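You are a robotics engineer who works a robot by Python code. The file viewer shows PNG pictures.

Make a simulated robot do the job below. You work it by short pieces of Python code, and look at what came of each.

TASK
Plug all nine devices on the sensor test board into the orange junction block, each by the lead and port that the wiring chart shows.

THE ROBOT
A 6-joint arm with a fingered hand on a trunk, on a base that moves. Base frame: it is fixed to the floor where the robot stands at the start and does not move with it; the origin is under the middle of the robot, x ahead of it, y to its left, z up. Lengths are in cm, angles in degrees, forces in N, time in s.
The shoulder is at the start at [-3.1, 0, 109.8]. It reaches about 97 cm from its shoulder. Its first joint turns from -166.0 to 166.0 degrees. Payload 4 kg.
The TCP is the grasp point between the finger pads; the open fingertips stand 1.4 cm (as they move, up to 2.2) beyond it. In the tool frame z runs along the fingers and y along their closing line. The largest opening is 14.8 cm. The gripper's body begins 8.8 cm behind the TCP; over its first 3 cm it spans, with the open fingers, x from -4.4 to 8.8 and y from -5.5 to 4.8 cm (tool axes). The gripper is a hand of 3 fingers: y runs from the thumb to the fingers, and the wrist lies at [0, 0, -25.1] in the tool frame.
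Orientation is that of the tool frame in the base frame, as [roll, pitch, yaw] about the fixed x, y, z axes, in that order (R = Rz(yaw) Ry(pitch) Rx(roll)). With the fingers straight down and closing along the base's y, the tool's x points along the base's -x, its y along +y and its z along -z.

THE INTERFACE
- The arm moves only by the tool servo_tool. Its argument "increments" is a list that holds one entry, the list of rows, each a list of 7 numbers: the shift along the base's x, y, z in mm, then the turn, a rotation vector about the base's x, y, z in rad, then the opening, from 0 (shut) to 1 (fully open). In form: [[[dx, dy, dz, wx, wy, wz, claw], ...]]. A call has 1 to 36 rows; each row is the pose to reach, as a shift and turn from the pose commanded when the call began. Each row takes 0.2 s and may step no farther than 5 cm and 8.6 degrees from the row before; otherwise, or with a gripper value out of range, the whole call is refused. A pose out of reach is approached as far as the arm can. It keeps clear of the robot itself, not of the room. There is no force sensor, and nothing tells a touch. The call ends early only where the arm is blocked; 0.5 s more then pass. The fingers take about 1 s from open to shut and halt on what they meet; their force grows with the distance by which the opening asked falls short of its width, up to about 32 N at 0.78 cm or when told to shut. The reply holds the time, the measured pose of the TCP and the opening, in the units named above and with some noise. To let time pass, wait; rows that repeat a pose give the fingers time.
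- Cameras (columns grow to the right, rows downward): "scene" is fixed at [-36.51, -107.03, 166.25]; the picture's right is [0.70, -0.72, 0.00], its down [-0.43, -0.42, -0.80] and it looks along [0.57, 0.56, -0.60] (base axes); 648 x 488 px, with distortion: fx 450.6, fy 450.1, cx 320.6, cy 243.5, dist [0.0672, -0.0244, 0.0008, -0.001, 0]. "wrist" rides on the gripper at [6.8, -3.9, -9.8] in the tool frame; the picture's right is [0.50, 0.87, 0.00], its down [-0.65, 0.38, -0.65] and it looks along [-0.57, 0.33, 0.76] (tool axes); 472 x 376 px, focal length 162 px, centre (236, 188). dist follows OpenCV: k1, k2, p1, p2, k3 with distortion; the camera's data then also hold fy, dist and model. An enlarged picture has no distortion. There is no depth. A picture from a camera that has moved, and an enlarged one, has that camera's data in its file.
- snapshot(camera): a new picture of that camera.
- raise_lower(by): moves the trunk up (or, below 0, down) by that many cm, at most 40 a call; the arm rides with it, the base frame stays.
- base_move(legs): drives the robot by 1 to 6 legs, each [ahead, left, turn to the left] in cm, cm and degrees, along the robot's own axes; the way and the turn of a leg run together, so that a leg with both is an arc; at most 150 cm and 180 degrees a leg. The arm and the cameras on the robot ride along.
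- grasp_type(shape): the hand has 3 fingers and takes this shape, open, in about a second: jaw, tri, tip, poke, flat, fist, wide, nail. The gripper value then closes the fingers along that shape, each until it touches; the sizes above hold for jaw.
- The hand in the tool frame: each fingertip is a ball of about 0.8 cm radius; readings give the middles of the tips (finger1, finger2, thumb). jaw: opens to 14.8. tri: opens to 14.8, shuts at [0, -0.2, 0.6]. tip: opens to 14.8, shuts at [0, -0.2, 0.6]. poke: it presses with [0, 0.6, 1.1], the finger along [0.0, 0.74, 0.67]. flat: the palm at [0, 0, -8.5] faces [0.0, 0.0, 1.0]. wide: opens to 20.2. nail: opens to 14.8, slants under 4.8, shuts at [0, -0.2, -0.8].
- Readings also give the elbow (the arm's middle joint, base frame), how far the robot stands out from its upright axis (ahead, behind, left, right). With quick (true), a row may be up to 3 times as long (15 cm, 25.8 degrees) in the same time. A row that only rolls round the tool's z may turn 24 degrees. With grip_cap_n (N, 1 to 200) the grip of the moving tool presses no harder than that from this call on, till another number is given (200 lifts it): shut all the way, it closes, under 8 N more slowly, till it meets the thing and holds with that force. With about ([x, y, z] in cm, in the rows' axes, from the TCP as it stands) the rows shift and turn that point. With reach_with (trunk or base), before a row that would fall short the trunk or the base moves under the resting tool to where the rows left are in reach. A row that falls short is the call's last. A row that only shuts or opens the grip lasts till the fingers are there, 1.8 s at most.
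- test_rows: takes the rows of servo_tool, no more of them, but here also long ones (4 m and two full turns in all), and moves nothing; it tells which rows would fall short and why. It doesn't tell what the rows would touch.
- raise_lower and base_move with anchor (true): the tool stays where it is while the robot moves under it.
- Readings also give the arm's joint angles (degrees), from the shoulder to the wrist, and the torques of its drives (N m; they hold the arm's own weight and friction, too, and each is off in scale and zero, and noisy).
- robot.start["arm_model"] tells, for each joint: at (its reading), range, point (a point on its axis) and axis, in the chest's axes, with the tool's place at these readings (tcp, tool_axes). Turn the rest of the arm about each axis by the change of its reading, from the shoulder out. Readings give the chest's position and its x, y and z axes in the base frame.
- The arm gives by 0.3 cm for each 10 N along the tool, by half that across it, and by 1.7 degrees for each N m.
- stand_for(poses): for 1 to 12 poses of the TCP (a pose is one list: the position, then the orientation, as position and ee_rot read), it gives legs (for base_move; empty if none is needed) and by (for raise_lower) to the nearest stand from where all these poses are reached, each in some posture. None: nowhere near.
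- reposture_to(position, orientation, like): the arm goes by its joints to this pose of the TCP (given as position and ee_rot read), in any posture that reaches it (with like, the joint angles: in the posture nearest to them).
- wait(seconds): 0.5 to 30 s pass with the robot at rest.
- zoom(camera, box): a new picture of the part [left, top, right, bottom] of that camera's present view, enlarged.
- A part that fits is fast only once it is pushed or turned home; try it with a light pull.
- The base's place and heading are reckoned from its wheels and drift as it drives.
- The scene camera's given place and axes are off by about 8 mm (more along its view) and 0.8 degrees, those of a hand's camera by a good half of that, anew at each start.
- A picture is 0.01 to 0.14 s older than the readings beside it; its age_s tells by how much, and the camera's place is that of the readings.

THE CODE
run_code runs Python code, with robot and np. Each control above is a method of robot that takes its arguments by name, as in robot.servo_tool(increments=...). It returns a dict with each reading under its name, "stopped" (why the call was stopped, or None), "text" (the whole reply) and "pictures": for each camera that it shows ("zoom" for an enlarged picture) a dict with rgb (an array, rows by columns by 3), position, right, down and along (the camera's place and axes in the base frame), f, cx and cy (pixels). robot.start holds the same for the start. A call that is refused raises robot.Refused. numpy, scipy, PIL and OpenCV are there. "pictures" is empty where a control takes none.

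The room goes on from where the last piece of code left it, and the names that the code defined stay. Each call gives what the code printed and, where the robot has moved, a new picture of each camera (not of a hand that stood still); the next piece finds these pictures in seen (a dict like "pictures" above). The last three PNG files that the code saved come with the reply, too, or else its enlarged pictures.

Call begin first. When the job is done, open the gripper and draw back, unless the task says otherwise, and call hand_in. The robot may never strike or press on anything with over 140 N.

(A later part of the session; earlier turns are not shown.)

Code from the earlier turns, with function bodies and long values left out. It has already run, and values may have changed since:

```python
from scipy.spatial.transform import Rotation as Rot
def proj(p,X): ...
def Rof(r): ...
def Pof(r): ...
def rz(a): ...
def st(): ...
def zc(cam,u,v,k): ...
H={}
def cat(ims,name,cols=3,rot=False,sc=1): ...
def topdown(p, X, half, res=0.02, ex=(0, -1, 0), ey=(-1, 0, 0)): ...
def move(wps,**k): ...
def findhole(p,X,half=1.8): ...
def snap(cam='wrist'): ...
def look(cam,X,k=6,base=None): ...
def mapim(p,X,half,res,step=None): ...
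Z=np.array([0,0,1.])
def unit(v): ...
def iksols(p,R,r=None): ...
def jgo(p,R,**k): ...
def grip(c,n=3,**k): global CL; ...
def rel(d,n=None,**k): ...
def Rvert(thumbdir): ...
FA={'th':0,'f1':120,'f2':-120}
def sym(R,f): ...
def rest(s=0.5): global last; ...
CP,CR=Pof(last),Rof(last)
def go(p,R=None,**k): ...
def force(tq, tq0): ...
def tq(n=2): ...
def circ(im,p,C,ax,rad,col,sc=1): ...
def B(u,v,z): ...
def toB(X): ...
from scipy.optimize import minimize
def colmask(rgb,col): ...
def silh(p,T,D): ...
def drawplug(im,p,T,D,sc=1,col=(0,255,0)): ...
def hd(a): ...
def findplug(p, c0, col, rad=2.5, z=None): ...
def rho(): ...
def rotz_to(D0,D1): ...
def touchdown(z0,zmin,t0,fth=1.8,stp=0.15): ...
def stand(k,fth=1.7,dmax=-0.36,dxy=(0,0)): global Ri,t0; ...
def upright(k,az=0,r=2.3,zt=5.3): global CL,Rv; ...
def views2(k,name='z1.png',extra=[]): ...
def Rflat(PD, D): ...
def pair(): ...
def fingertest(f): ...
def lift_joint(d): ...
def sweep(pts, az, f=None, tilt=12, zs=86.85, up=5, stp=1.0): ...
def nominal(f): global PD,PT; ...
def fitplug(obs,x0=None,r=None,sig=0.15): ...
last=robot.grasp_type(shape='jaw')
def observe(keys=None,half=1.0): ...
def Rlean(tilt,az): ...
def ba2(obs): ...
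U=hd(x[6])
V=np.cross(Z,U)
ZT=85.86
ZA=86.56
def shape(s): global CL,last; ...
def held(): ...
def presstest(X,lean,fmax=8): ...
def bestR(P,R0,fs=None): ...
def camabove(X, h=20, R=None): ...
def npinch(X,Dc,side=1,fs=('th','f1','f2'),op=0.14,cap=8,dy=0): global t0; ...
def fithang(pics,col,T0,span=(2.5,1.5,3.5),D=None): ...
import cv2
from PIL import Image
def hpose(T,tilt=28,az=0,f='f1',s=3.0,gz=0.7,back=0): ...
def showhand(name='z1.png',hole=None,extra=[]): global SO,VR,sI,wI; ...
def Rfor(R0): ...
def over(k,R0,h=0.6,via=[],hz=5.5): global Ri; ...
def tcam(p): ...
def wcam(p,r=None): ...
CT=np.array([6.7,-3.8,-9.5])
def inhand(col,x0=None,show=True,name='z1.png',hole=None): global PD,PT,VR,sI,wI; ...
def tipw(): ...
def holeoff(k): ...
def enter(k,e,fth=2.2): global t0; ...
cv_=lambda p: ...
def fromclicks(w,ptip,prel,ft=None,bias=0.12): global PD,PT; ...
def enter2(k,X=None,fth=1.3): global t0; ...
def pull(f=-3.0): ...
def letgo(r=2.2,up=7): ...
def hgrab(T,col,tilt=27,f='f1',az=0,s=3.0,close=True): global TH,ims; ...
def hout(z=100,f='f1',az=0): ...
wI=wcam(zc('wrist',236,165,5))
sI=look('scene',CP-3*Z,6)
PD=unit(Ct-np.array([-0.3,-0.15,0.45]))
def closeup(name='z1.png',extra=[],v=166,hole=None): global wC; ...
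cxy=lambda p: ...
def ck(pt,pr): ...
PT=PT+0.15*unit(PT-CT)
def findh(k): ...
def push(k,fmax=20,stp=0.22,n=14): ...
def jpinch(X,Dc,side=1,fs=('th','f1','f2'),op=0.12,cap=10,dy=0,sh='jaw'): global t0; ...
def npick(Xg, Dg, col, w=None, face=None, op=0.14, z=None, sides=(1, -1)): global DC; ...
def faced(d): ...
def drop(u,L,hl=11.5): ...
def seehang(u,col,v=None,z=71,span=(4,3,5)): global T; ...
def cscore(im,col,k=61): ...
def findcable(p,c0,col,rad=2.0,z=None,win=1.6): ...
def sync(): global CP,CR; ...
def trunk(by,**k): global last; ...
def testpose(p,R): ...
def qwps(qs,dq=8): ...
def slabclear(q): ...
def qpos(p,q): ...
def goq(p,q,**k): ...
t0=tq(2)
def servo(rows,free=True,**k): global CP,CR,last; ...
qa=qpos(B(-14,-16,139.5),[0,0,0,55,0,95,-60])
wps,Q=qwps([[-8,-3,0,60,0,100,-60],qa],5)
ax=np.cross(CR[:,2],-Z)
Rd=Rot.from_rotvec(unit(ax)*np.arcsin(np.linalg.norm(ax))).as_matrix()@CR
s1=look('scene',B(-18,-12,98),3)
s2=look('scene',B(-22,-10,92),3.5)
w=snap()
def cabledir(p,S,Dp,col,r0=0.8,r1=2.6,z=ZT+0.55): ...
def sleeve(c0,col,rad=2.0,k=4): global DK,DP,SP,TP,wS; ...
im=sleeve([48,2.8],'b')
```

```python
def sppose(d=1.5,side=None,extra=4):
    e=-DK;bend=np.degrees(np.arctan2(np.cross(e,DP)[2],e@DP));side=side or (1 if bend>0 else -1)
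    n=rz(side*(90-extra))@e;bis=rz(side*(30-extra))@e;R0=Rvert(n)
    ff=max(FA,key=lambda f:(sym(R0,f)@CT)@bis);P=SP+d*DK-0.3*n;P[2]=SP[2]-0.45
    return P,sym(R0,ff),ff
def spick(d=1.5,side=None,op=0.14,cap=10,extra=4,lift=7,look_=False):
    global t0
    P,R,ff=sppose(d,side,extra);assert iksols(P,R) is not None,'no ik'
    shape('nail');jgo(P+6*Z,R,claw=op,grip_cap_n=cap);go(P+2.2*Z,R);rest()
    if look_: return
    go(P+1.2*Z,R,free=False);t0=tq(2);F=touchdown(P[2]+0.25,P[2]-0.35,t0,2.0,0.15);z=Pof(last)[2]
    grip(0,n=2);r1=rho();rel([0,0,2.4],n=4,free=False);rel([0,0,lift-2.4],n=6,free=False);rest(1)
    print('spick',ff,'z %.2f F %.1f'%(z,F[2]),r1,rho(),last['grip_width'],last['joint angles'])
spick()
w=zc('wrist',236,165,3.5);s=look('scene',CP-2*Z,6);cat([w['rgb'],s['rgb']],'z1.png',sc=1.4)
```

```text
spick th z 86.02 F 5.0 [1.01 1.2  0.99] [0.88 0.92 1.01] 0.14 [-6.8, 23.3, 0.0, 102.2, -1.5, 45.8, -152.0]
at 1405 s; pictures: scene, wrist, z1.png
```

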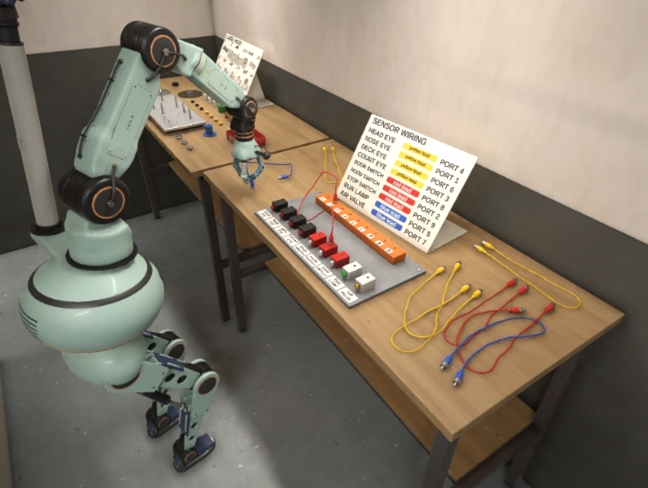

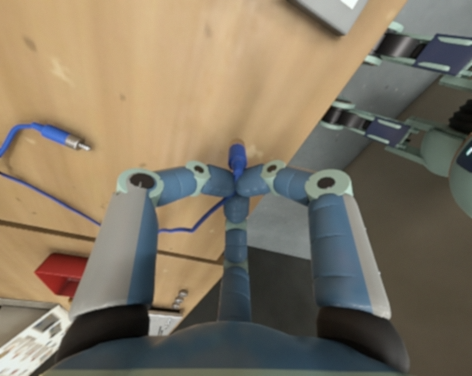

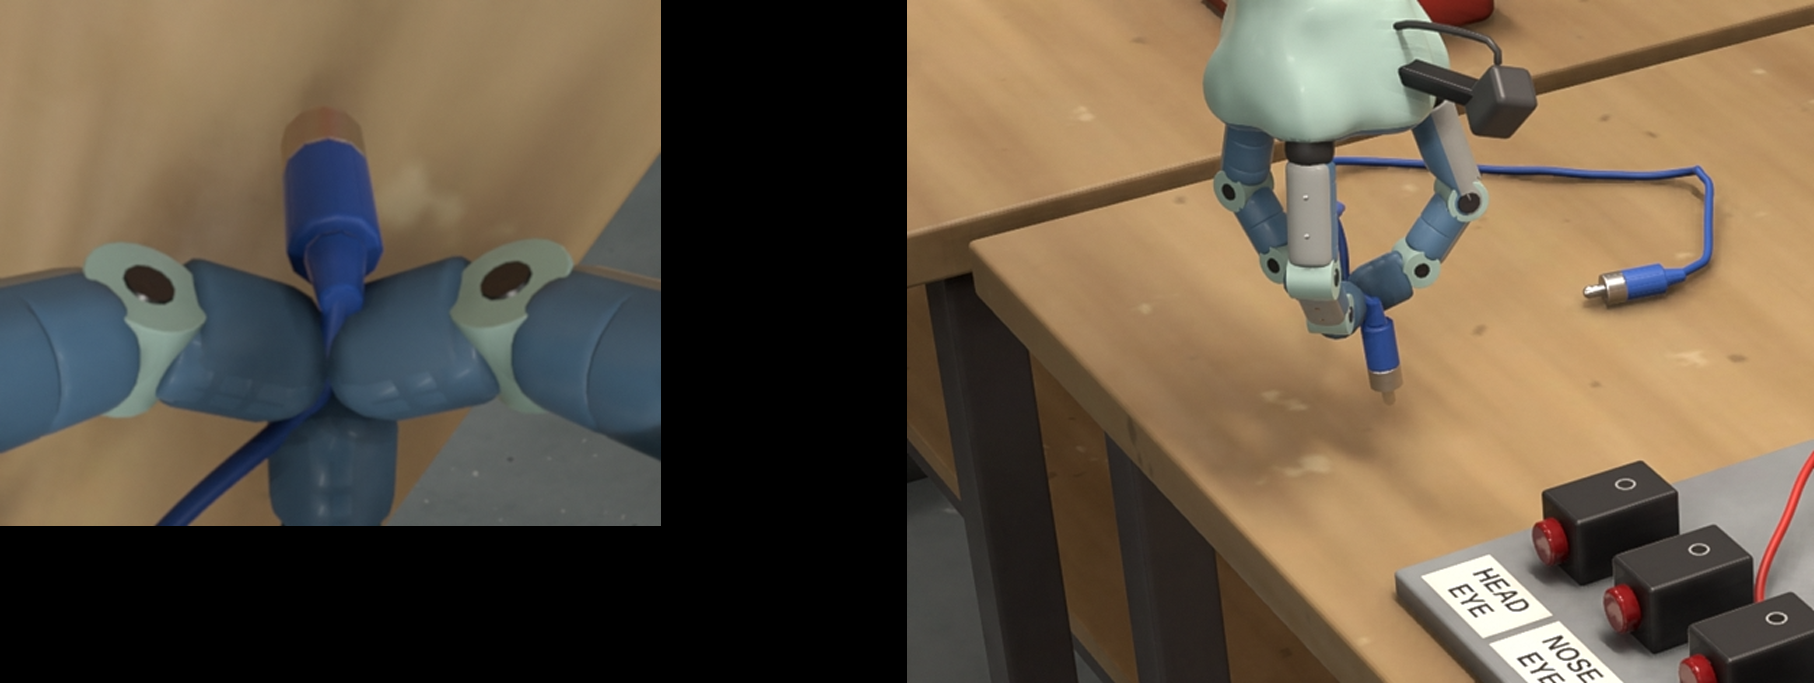

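```python
def fit2(col,T0=None,D0=None,show=True,name='z1.png',hole=None,free=True,extra=[],ws=1.0):
    global PT,PD,wI,sI
    P,R=Pof(last),Rof(last);T0=np.array([1.5,-0.9,4.2]) if T0 is None else T0;D0=R.T@-Z if D0 is None else D0
    wI=wcam(zc('wrist',236,163,4));sI=look('scene',P+R@(T0-2*D0),6);pics=[wI,sI];Ls=[colmask(p['rgb'],col)-0.5 for p in pics]
    def un(x): D=unit(D0+np.r_[x[3:5]/2,0]) if free else D0;return x[:3]+3.2*D,D
    def f(x):
        T,D=un(x);Tw=P+R@T;Dw=R@D
        return -sum(wt*(silh(p,Tw,Dw)*L).sum()/255/(p['f']/((P+R@T0-p['position'])@p['along']))**2 for p,L,wt in zip(pics,Ls,(2,ws)))
    x=np.r_[T0-3.2*D0,0,0] if free else T0-3.2*D0
    for sc in (0.5,0.25,0.08): x=minimize(f,x,method='Nelder-Mead',options=dict(initial_simplex=np.r_[[x],x+np.eye(len(x))*sc],xatol=0.004,fatol=2e-4)).x
    PT,PD=un(x);Tw,Dw=P+R@PT,R@PD;fits=[float((silh(p,Tw,Dw)*(L+.5)).sum()/max(silh(p,Tw,Dw).sum(),1)) for p,L in zip(pics,Ls)]
    print('fit2 tip',PT,'swivel',PT-4.7*PD,'off plumb %.1f'%np.degrees(np.arccos(-Dw[2])),np.round(fits,2))
    if show: show2(name,hole,extra,False)
    return fits
def show2(name='z1.png',hole=None,extra=[],new=True):
    global wI,sI
    Tw,Dw=tipw(),Rof(last)@PD
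    if new: wI=wcam(zc('wrist',236,163,4));sI=look('scene',Tw-2*Dw,6)
    ims=[]
    for p,sc,hw,hh in ((wI,2,200,330),(sI,5,240,330)):
        im=cv2.resize(p['rgb'],None,fx=sc,fy=sc,interpolation=cv2.INTER_CUBIC);raw=im.copy();drawplug(im,p,Tw,Dw,sc)
        if hole is not None: circ(im,p,hole,Z,0.42,(0,255,255),sc)
        u,v=(proj(p,Tw-2*Dw)*sc).astype(int);u=min(max(u,hw),im.shape[1]-hw);v=min(max(v,hh),im.shape[0]-hh)
        ims+=[a[v-hh:v+hh,u-hw:u+hw] for a in (raw,im)]
    out=np.hstack(ims+[cv2.resize(e,None,fx=660/e.shape[0],fy=660/e.shape[0])[:660] for e in extra]);Image.fromarray(out).save(name) if name else None;return out
fit2('b',name='z1.png')
ax=np.cross(Rof(last)@PD,-Z);Rn=Rot.from_rotvec(unit(ax)*(np.arcsin(np.linalg.norm(ax))+np.radians(3))).as_matrix()@CR
go(CP,Rn,astep=2);rest(1.5)
fit2('b',PT,name='z2.png')
```

```text
fit2 tip [ 1.14 -0.31  4.35] swivel [ 1.1  -0.42 -0.35] off plumb 1.6 [0.82 0.76]
fit2 tip [ 1.38 -0.03  4.35] swivel [ 1.   -0.4  -0.32] off plumb 2.9 [0.84 0.74]
at 1414 s; pictures: scene, wrist, z1.png, z2.png
```

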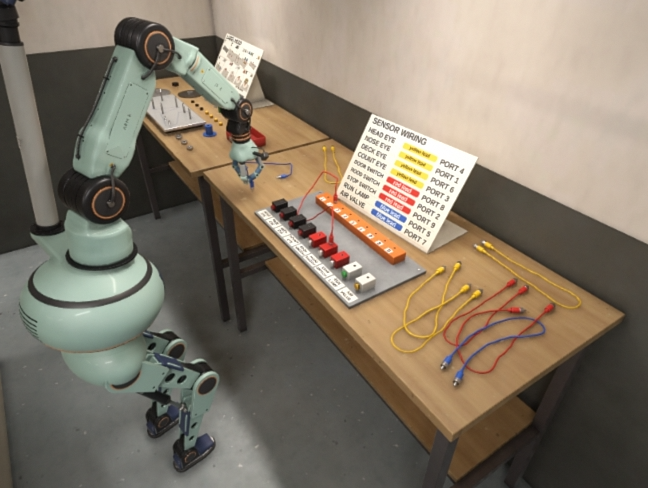

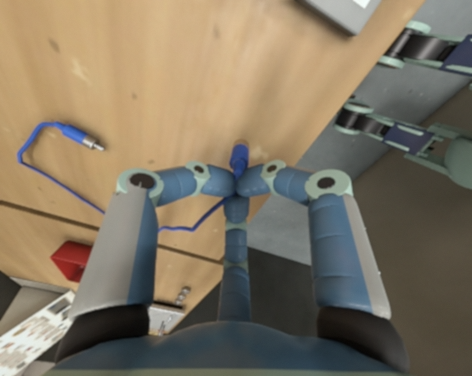

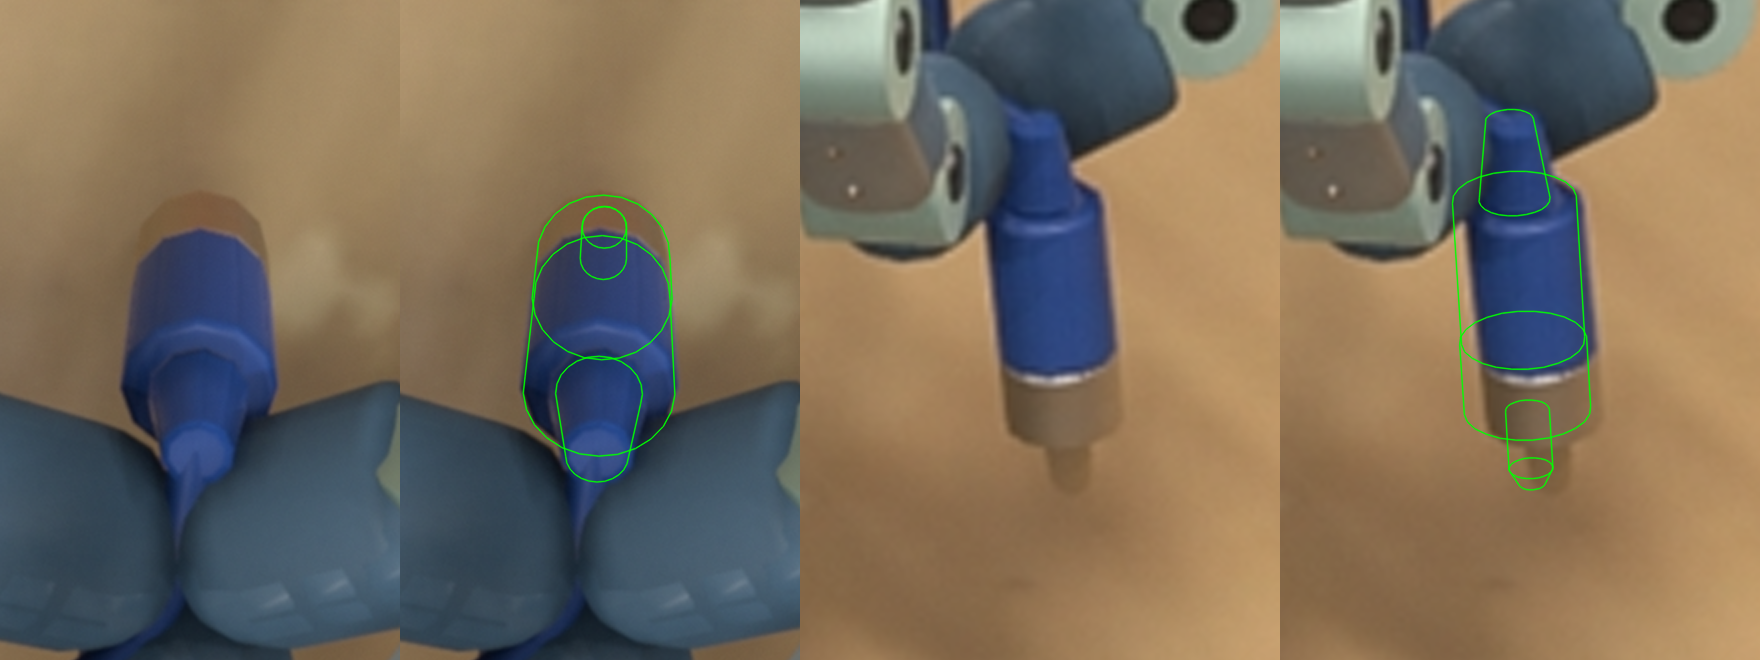

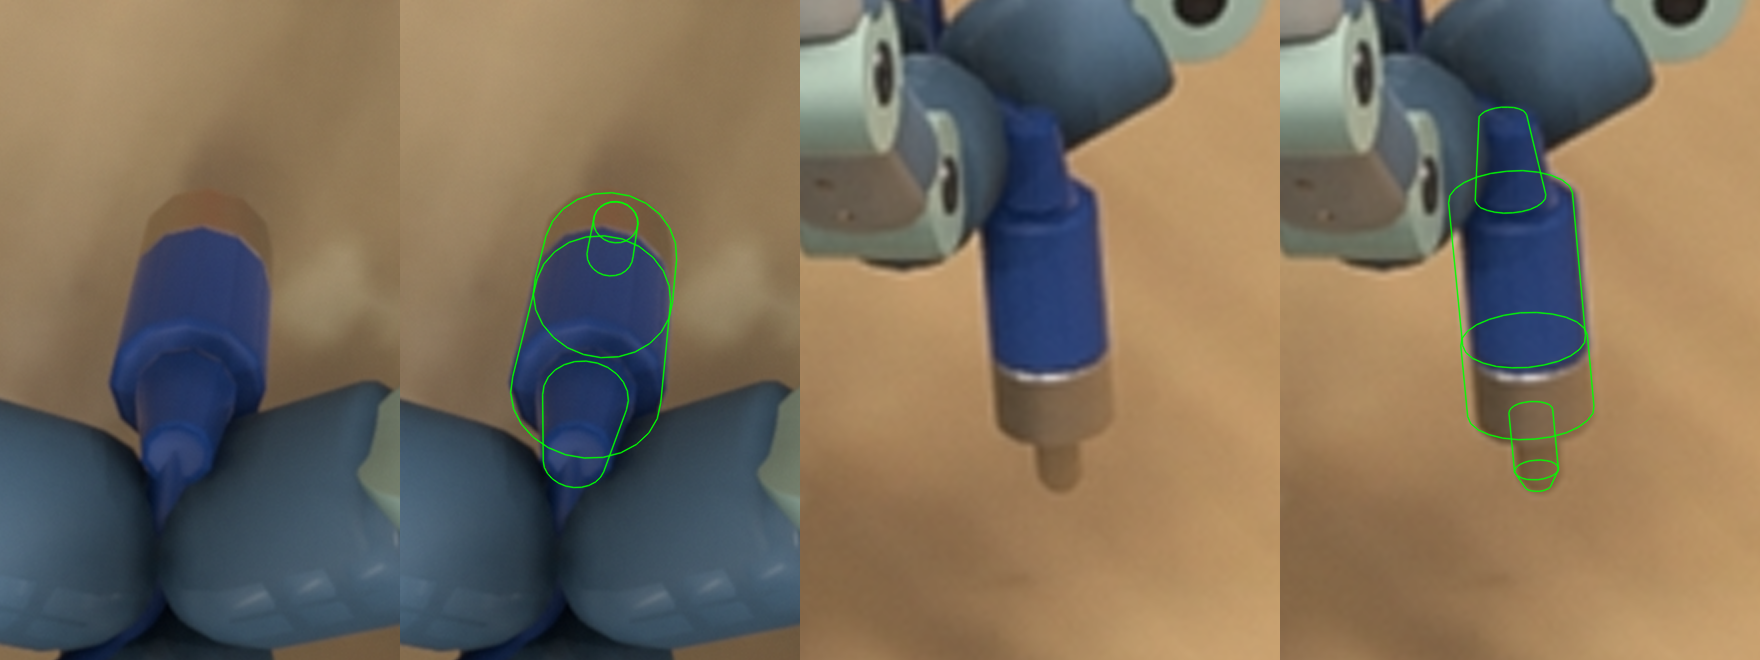

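```python
def Rcam(az):
    # vertical hand with the camera at this world azimuth
    R=Rvert([1,0,0]);c=R@CT;return rz(az-np.degrees(np.arctan2(c[1],c[0])))@R
def camaz(): c=CR@CT;return np.degrees(np.arctan2(c[1],c[0]))
SW=np.array([1.1,-0.42,-0.35])
def plumb():
    global PT,PD
    PD=Rof(last).T@-Z;PT=SW+4.7*PD
def hang_over(k,R,h): return H[k]+(h+4.7)*Z-R@SW
def refit(col,k=None,show=True,**kw):
    global SW
    plumb();f=fit2(col,PT,None,free=False,hole=None if k is None else H[k],show=show,**kw);SW=PT-4.7*PD;return f
print(camaz());Rn=Rcam(-112);print(iksols(hang_over('p5',Rn,1),Rn))
move([(CP+8*Z,Rcam(camaz())),(B(-8,-12,110),Rcam(-90)),(B(10,-5,109),Rn),(hang_over('p5',Rn,9),Rn),(hang_over('p5',Rn,2.5),Rn)],step=2);go(hang_over('p5',Rn,0.9),Rn,step=0.6);rest(1.5)
refit('b','p5');Xh=findh('p5');print('tip-hole',toB(tipw())-toB(Xh),rho())
```

```text
-86.21681181854332
[  29.88   54.42    0.     39.67    4.52   78.18 -158.95]
fit2 tip [ 1.04 -0.5   4.34] swivel [ 1.05 -0.48 -0.36] off plumb 0.0 [0.83 0.78]
 hole seen at [-0.02  0.18] s 0.69
tip-hole [0.1  0.08 1.03] [0.85 0.69 0.74]
at 1428 s; pictures: scene, wrist, z1.png
```

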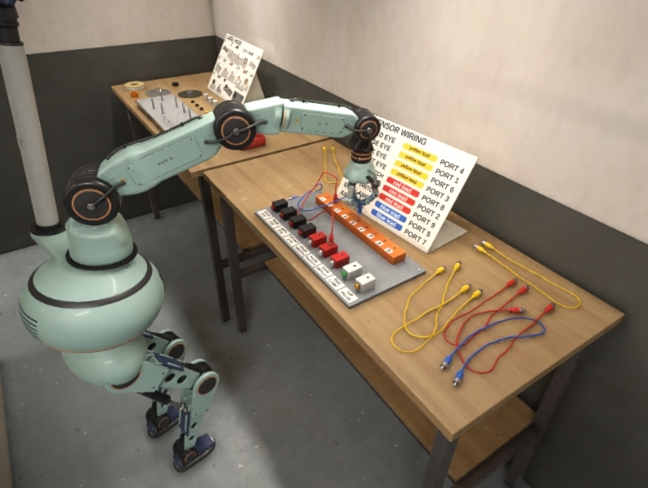

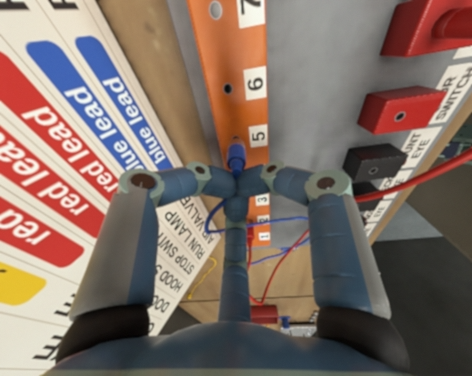

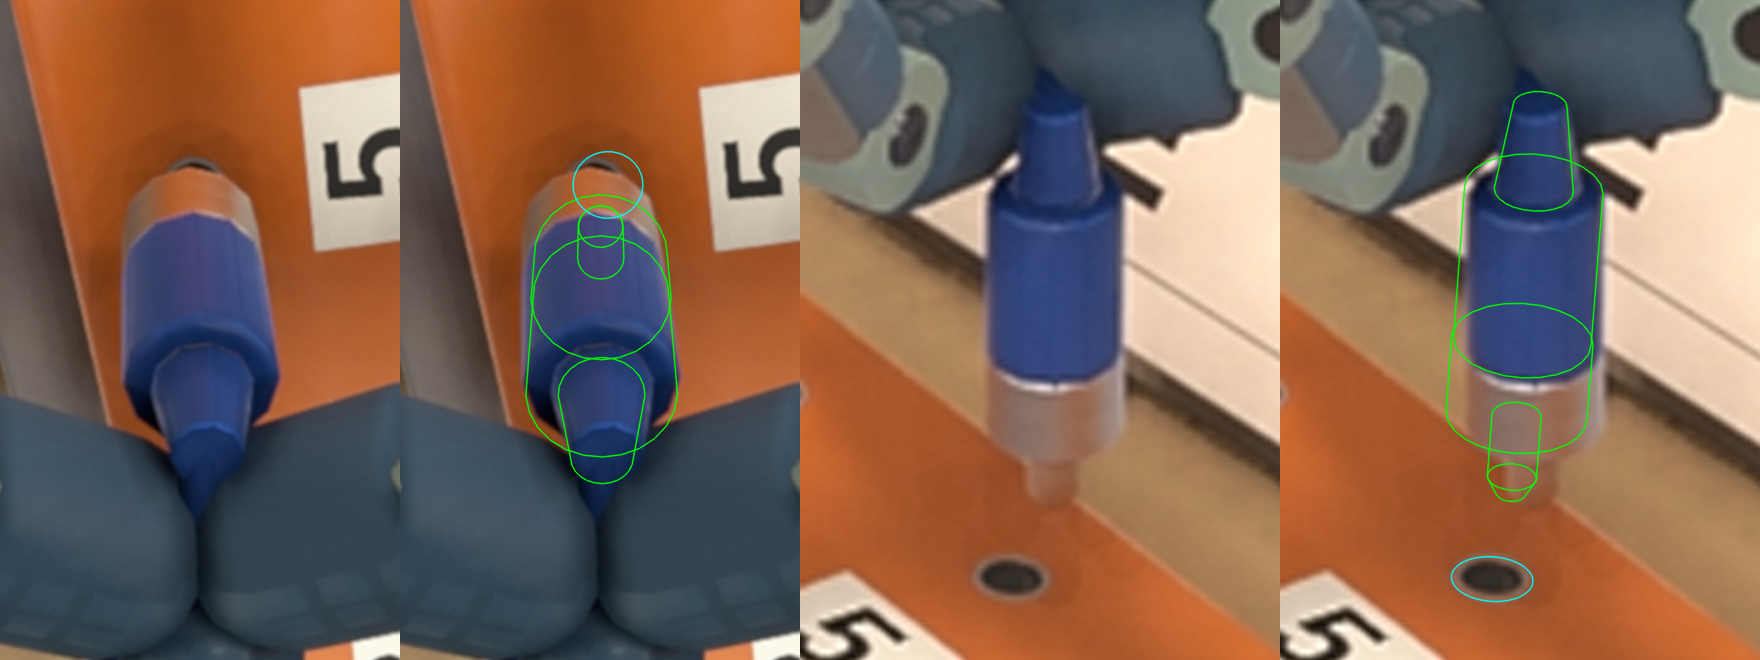

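```python
for i in range(3):
    rest(0.6);fit2('b',PT,PD,hole=H['p5']);print(toB(tipw())-toB(H['p5']))
```

```text
fit2 tip [ 1.27 -0.65  4.37] swivel [ 0.87 -0.42 -0.31] off plumb 5.7 [0.81 0.77]
[0.37 0.06 1.  ]
fit2 tip [ 1.29 -0.67  4.34] swivel [ 0.88 -0.44 -0.34] off plumb 5.7 [0.81 0.77]
[0.39 0.06 1.03]
fit2 tip [ 1.26 -0.64  4.35] swivel [ 0.91 -0.45 -0.34] off plumb 4.9 [0.81 0.77]
[0.35 0.06 1.02]
at 1430 s; pictures: scene, wrist, z1.png
```

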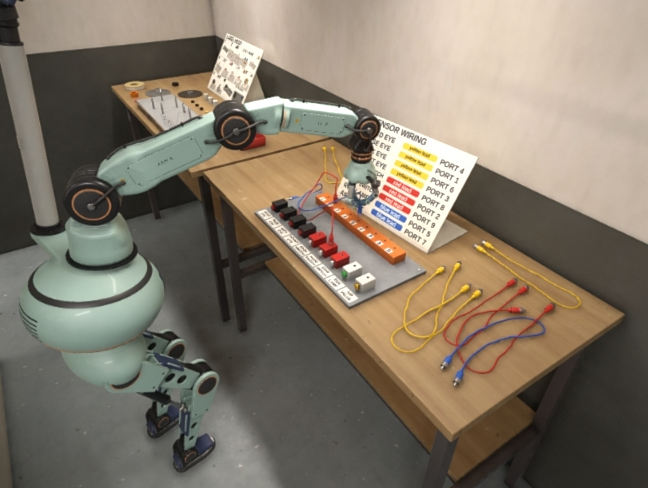

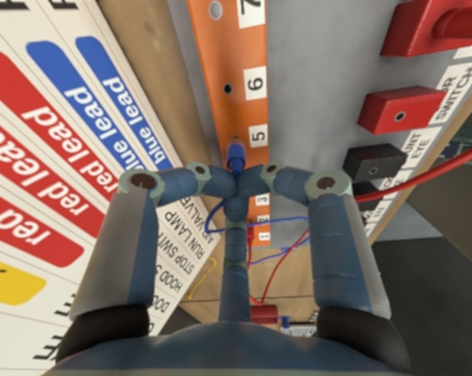

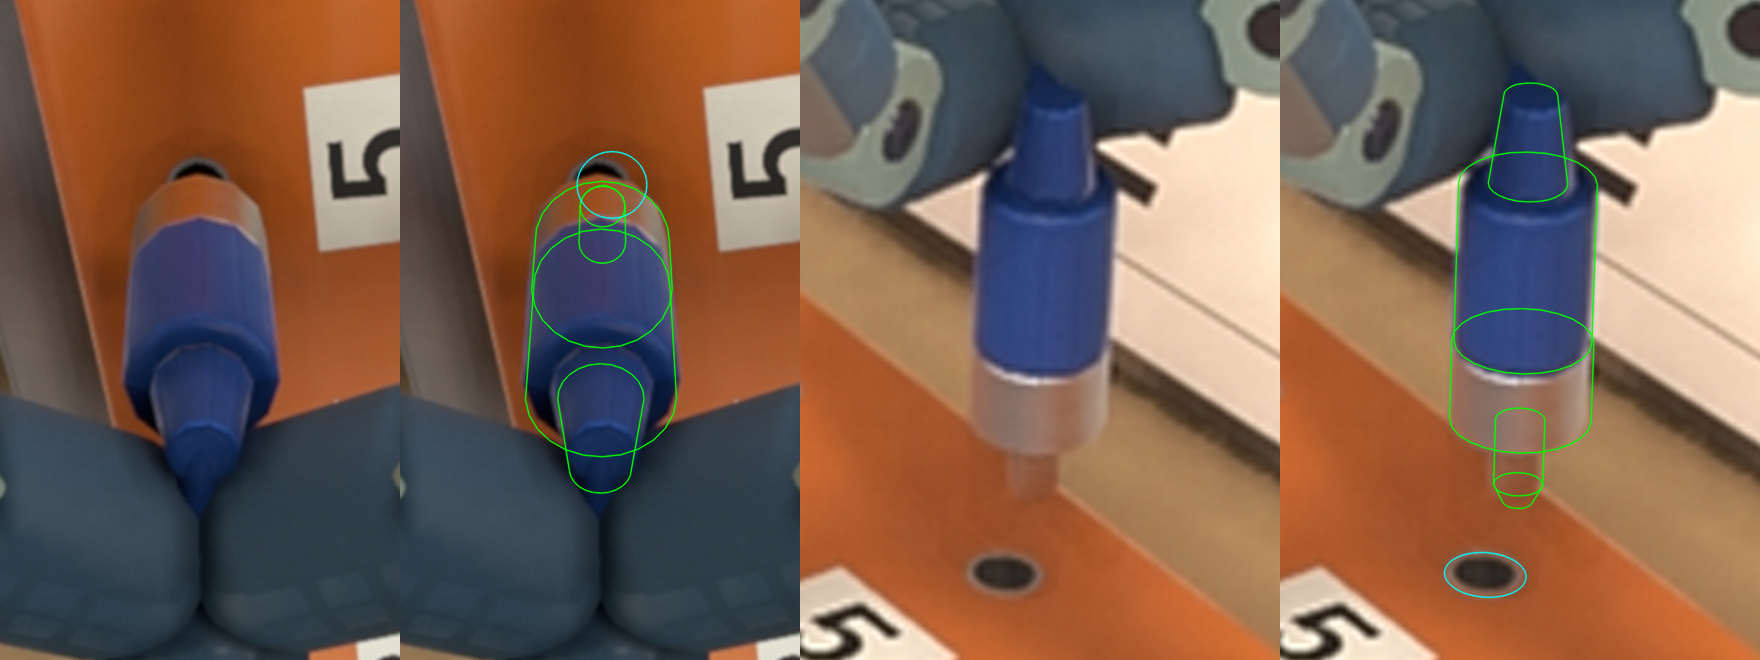

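```python
def fitrel(k,col,name='z1.png',usescene=True,smin=0.85):
    # plug pose in the world with both cameras referred to the socket as they see it
    global PT,PD,wI,sI,TW,DW
    P,R=Pof(last),Rof(last);T0=P+R@PT;D0=R@PD
    wI=wcam(zc('wrist',236,160,4));sI=look('scene',T0-1.5*D0,6);offs=[]
    for p,half in ((wI,0.9),(sI,0.85)):
        X,s,_=findhole(p,H[k],half);offs.append(np.r_[(toB(X)-toB(H[k]))[:2],s])
        if s>smin: p['position']=p['position']-(X-H[k])
    pics=[wI,sI] if usescene else [wI];Ls=[colmask(p['rgb'],col)-0.5 for p in pics]
    def un(x): D=unit(D0+np.r_[x[3:5]/2,0]);return x[:3]+3.2*D,D
    def f(x):
        T,D=un(x);return -sum(wt*(silh(p,T,D)*L).sum()/255/(p['f']/((T0-p['position'])@p['along']))**2 for p,L,wt in zip(pics,Ls,(2,1)))+0.01*((x[2]-(T0-3.2*D0)[2])/0.2)**2
    x=np.r_[T0-3.2*D0,0,0]
    for sc in (0.35,0.2,0.08): x=minimize(f,x,method='Nelder-Mead',options=dict(initial_simplex=np.r_[[x],x+np.eye(5)*sc],xatol=0.004,fatol=2e-4)).x
    TW,DW=un(x);fits=[float((silh(p,TW,DW)*(L+.5)).sum()/max(silh(p,TW,DW).sum(),1)) for p,L in zip(pics,Ls)]
    PT,PD=R.T@(TW-P),R.T@DW
    print('hole seen',offs,'tip-hole',toB(TW)-toB(H[k]),'lean U,V',np.degrees([DW@U,DW@V]).round(1),'swivel',PT-4.7*PD,np.round(fits,2))
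    if name: show2(name,H[k],[],False)
    return TW-H[k]
rel([0,0,1.0]-0.3*U,n=2,free=False);rest(1)
e=fitrel('p5','b')
```

```text
hole seen [array([-0.07,  0.15,  1.2 ]), array([-0.02, -0.  ,  1.04])] tip-hole [ 0.07 -0.17  2.21] lean U,V [ 3.4 -1. ] swivel [ 1.21 -0.47 -0.55] [0.81 0.77]
at 1432 s; pictures: scene, wrist, z1.png
```

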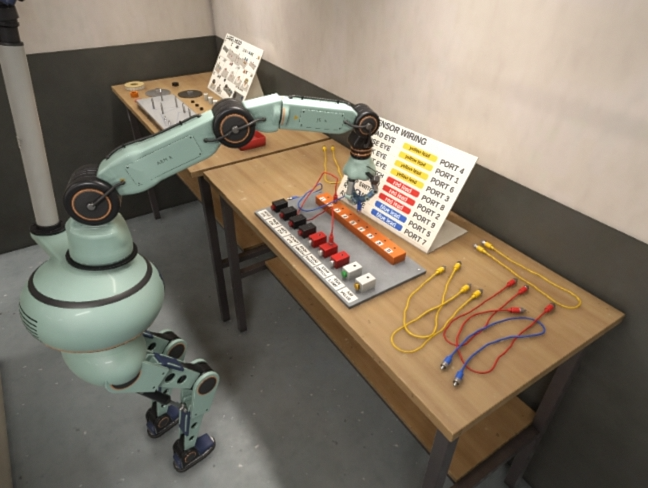

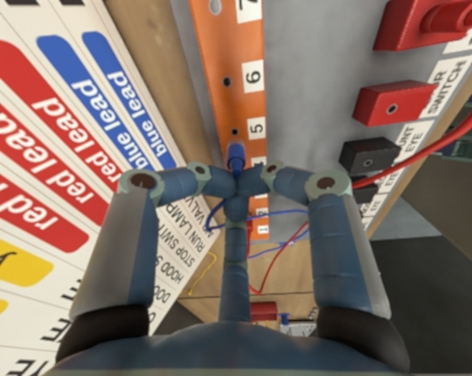

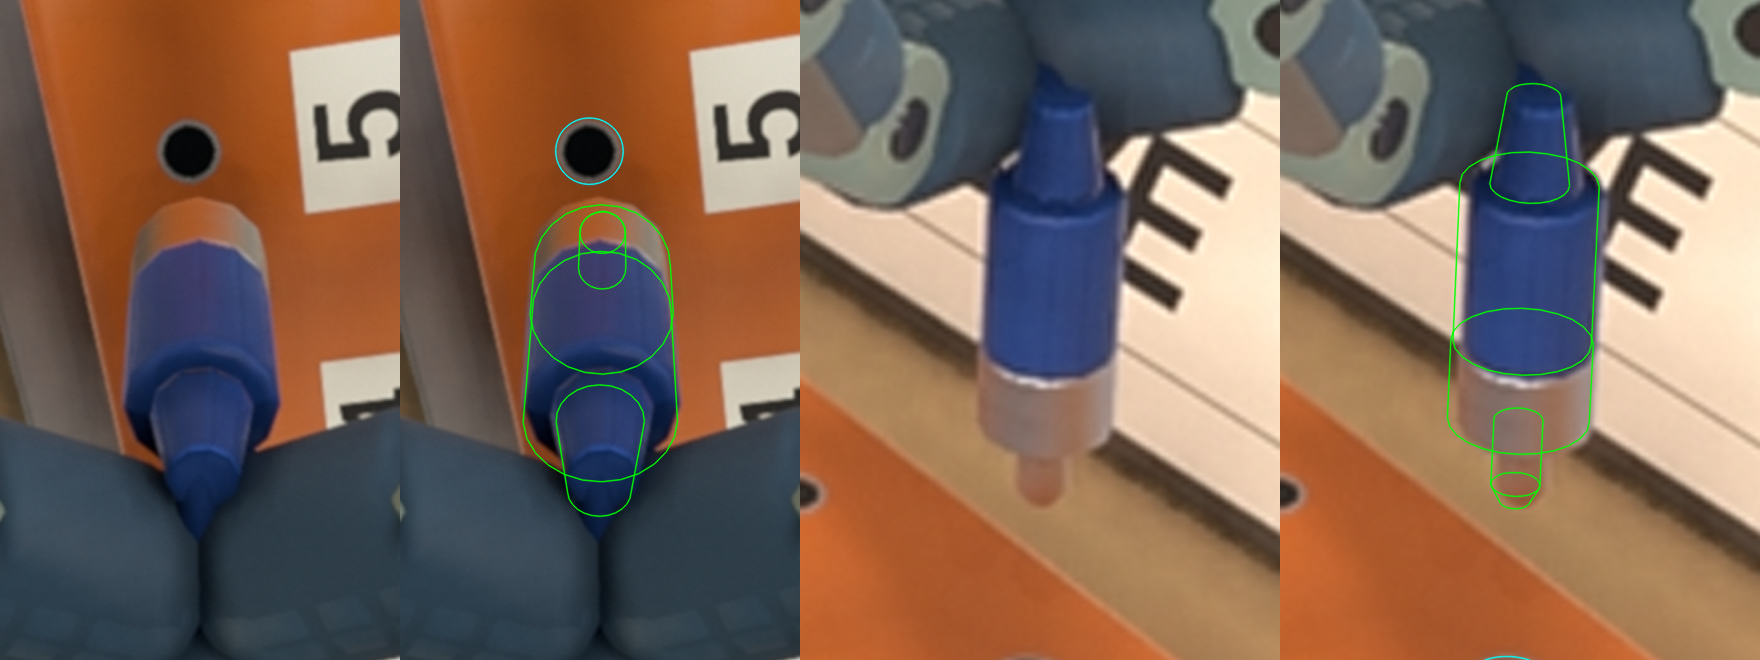

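```python
def down(k,e,fmax=3,stp=0.18,dmin=-1.0):
    global t0
    rel([-e[0],-e[1],1.0-e[2]],n=2,free=False);rel([0,0,-0.6],n=3,free=False);rest();t0=tq(3);log=[];d=0.4
    while d>dmin:
        rel([0,0,-stp],free=False);d-=stp;F=force(tq(2),t0);log.append('%.2f/%.1f'%((tipw()-H[k])[2],F[2]))
        if F[2]>fmax: break
    print('down',' '.join(log),F,rho());return F
F=down('p5',e+0.05*U)
show2(hole=H['p5']);
```

```text
down 0.30/0.4 0.09/0.4 -0.11/0.4 -0.45/1.4 -0.42/1.7 -0.66/2.3 -0.86/2.6 -0.91/2.5 [ 0.84 -0.39  2.52] [0.96 0.58 0.81]
at 1444 s; pictures: scene, wrist, z1.png
```

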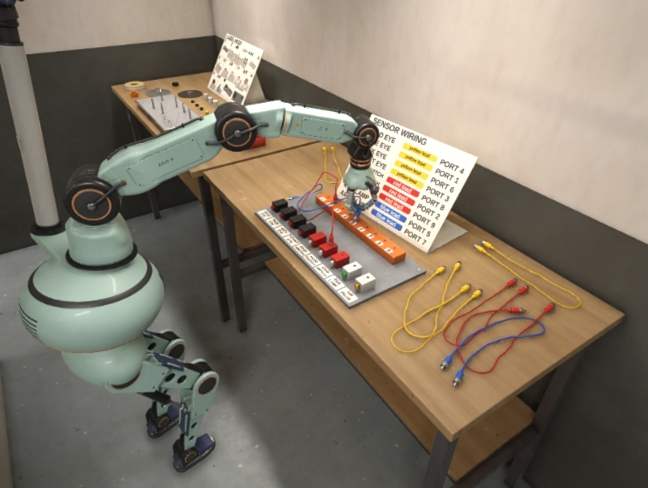

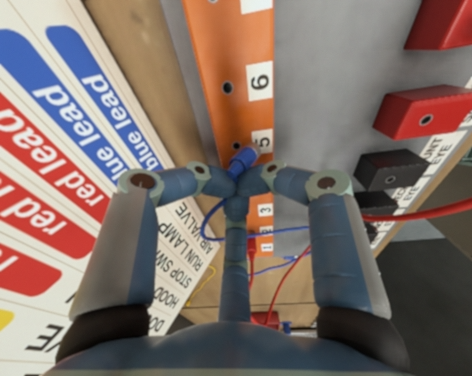

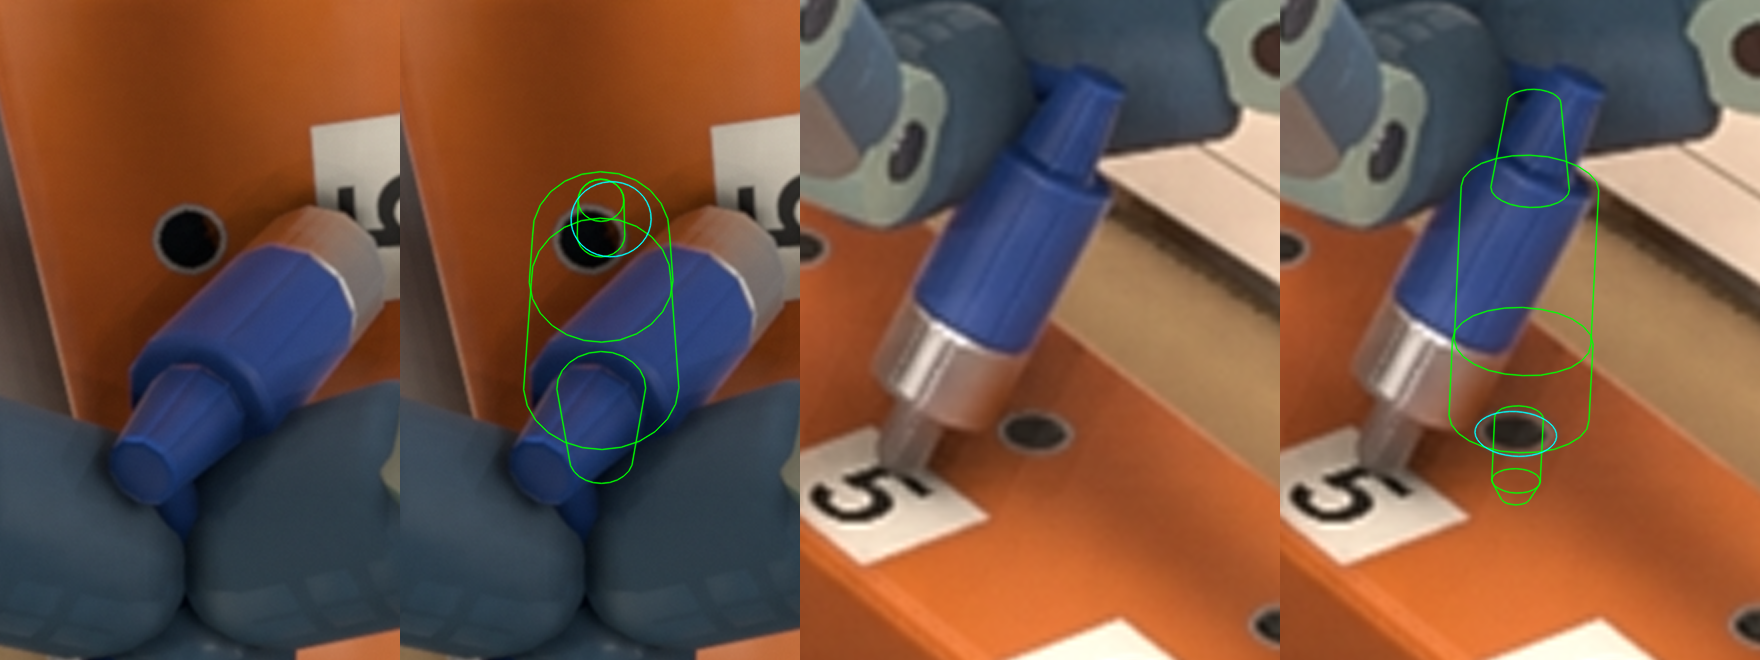

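```python
rel([0,0,2.8],n=6,free=False)
def track(col,n=8):
    out=[];ims=[]
    for i in range(n):
        r=robot.zoom(camera='wrist',box=[236-40,163-32,236+40,163+32]);im=r['pictures']['zoom']['rgb'];L=colmask(im,col)>0.5;L[230:]=0
        yy,xx=np.nonzero(L);top=np.percentile(yy,0.5);m=yy<top+60;out.append((round(float(xx[m].mean()),1),float(top)));ims.append(im[:300,120:352])
    print(out);return ims
ims=track('b');rest(2);ims2=track('b');cat(ims+ims2,'z1.png',8)
```

```text
[(258.0, 89.0), (230.8, 82.0), (241.4, 118.0), (247.6, 74.0), (233.5, 132.0), (253.4, 75.0), (233.9, 109.0), (251.3, 83.0)]
[(245.8, 83.0), (243.9, 97.0), (246.6, 84.0), (246.4, 86.0), (246.6, 86.0), (246.4, 86.0), (246.5, 86.0), (246.2, 86.0)]
at 1454 s; pictures: scene, wrist, z1.png
```

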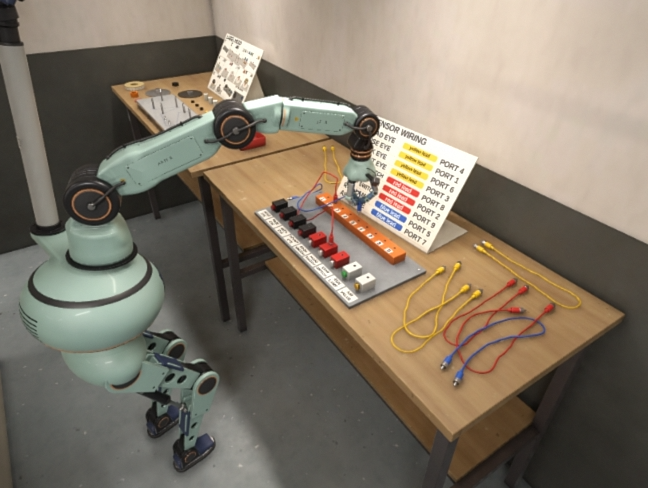

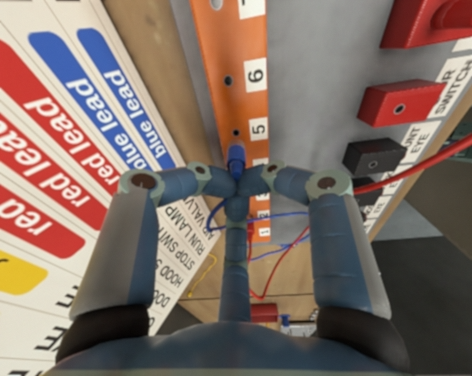

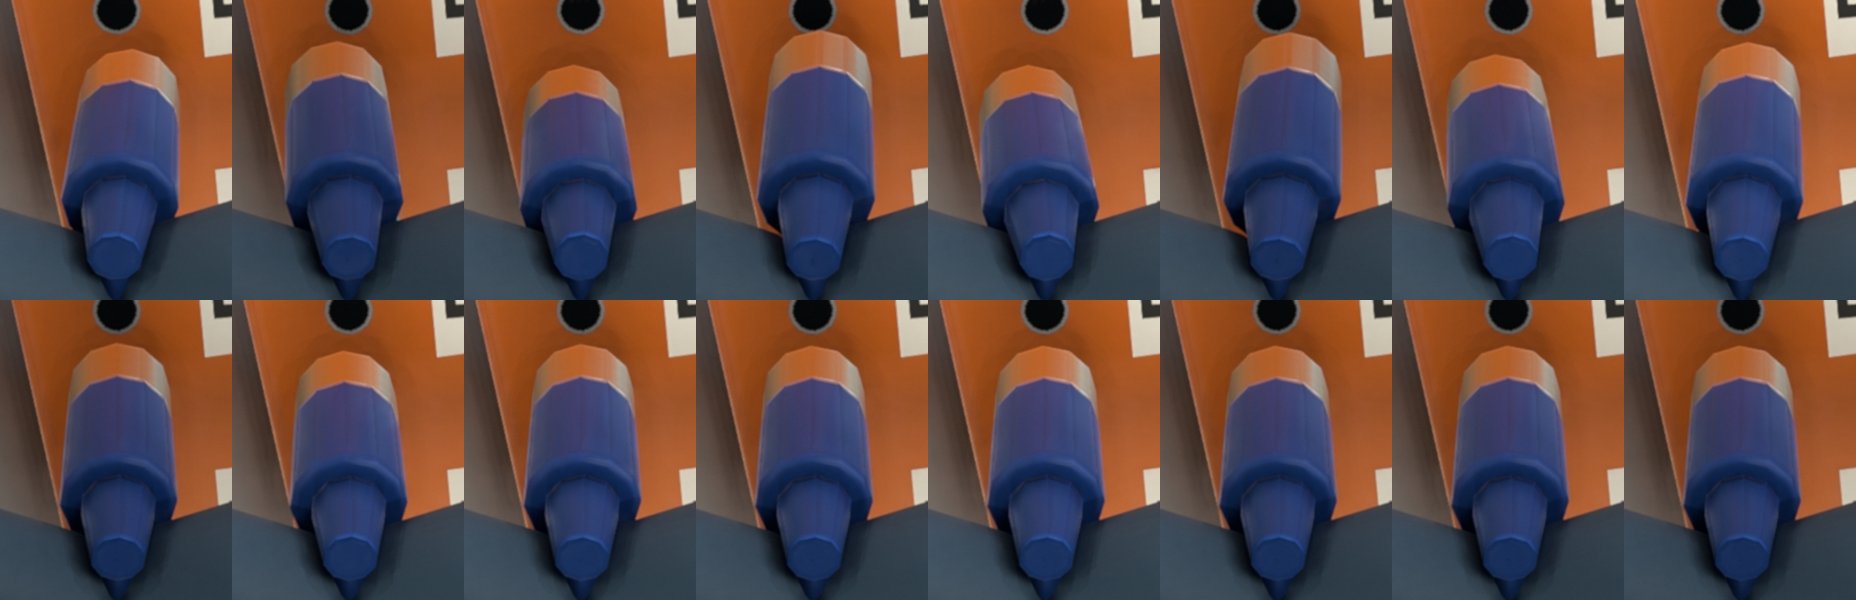

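```python
rest(8);plumb();e=fitrel('p5','b',name=None)
rel([-e[0],-e[1],1.7-e[2]],n=5,free=False);rest(6);e=fitrel('p5','b',name='z1.png')
rel([-e[0]*0.8,-e[1]*0.8,0.3-e[2]],n=8,free=False);rest(5)
show2('z2.png',hole=H['p5']);
```

```text
hole seen [array([-0.04,  0.09,  1.2 ]), array([-0.02, -0.  ,  1.03])] tip-hole [-0.07 -0.02  1.87] lean U,V [ 3.3 -1. ] swivel [ 1.15 -0.51 -0.81] [0.83 0.77]
hole seen [array([-0.05,  0.13,  1.21]), array([-0.02, -0.  ,  1.04])] tip-hole [-0.03  0.03  1.89] lean U,V [ 2.8 -0.8] swivel [ 1.23 -0.5  -0.86] [0.82 0.78]
at 1476 s; pictures: scene, wrist, z1.png, z2.png
```

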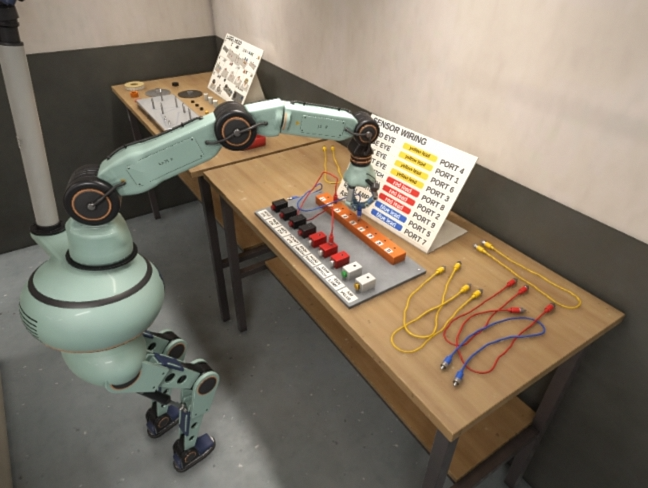

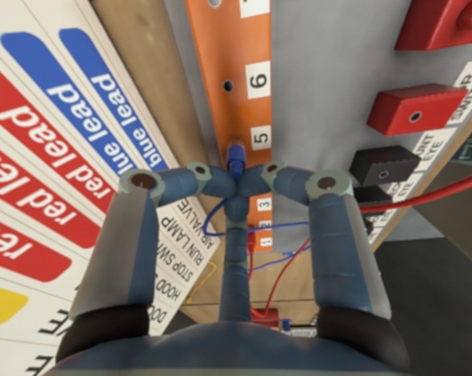

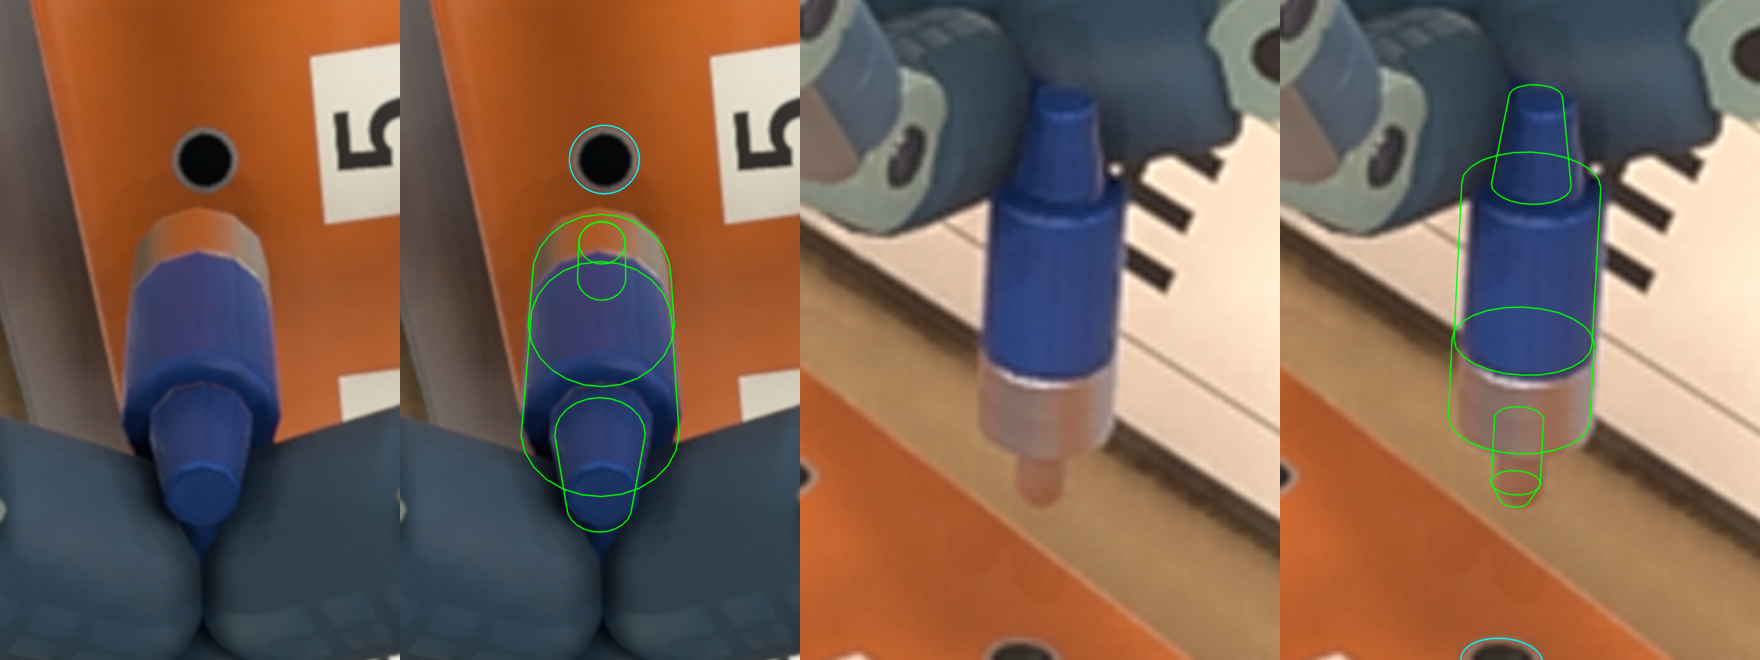

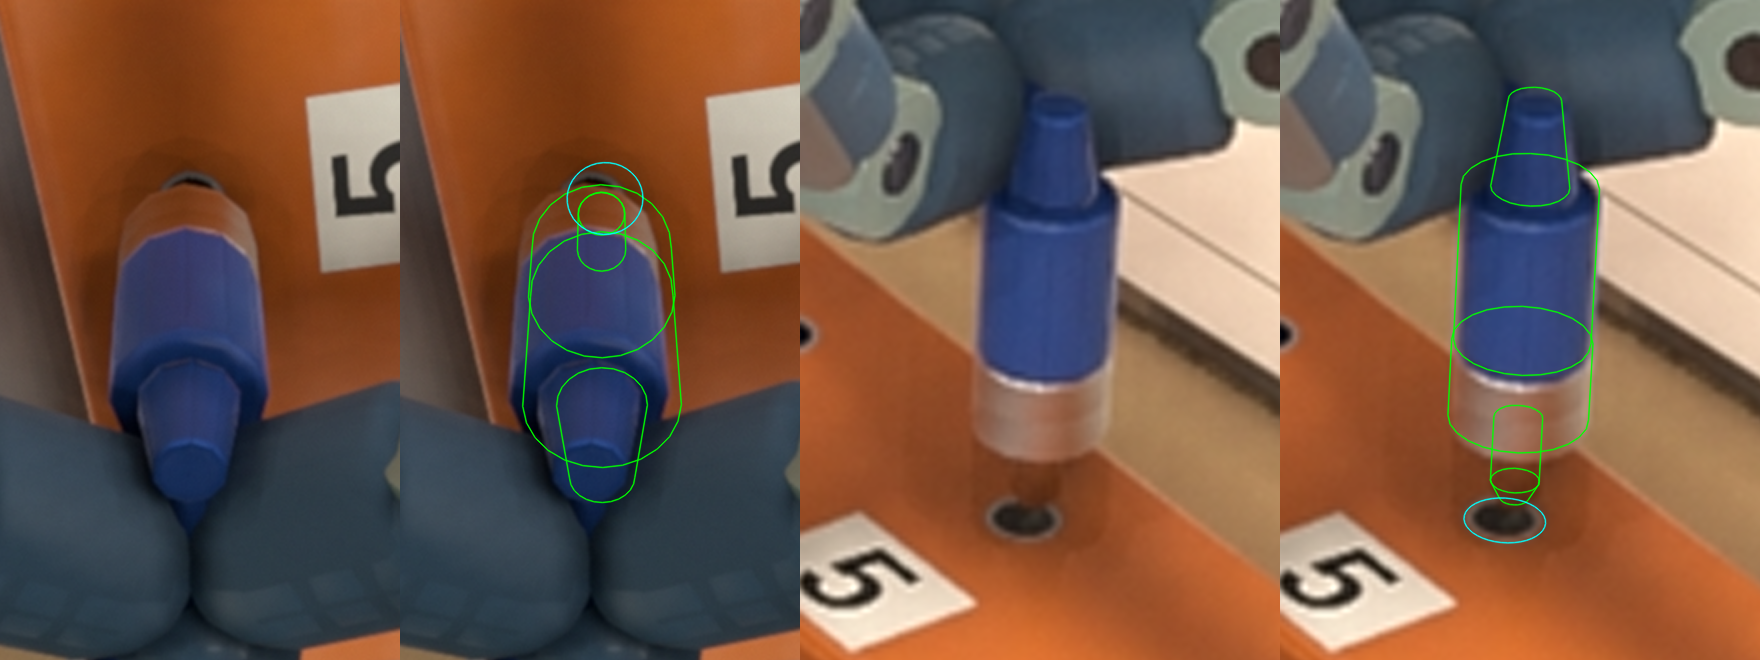

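```python
rel(-0.15*U-0.04*V,n=2,free=False);rest(3);t0=tq(2)
rel([0,0,-0.65],n=6,free=False);rest(1);print(force(tq(2),t0),(tipw()-H['p5'])[2])
show2('z2.png',hole=H['p5']);
```

```text
[ 0.07 -0.08  2.27] -0.35096485205548333
at 1484 s; pictures: scene, wrist, z2.png
```

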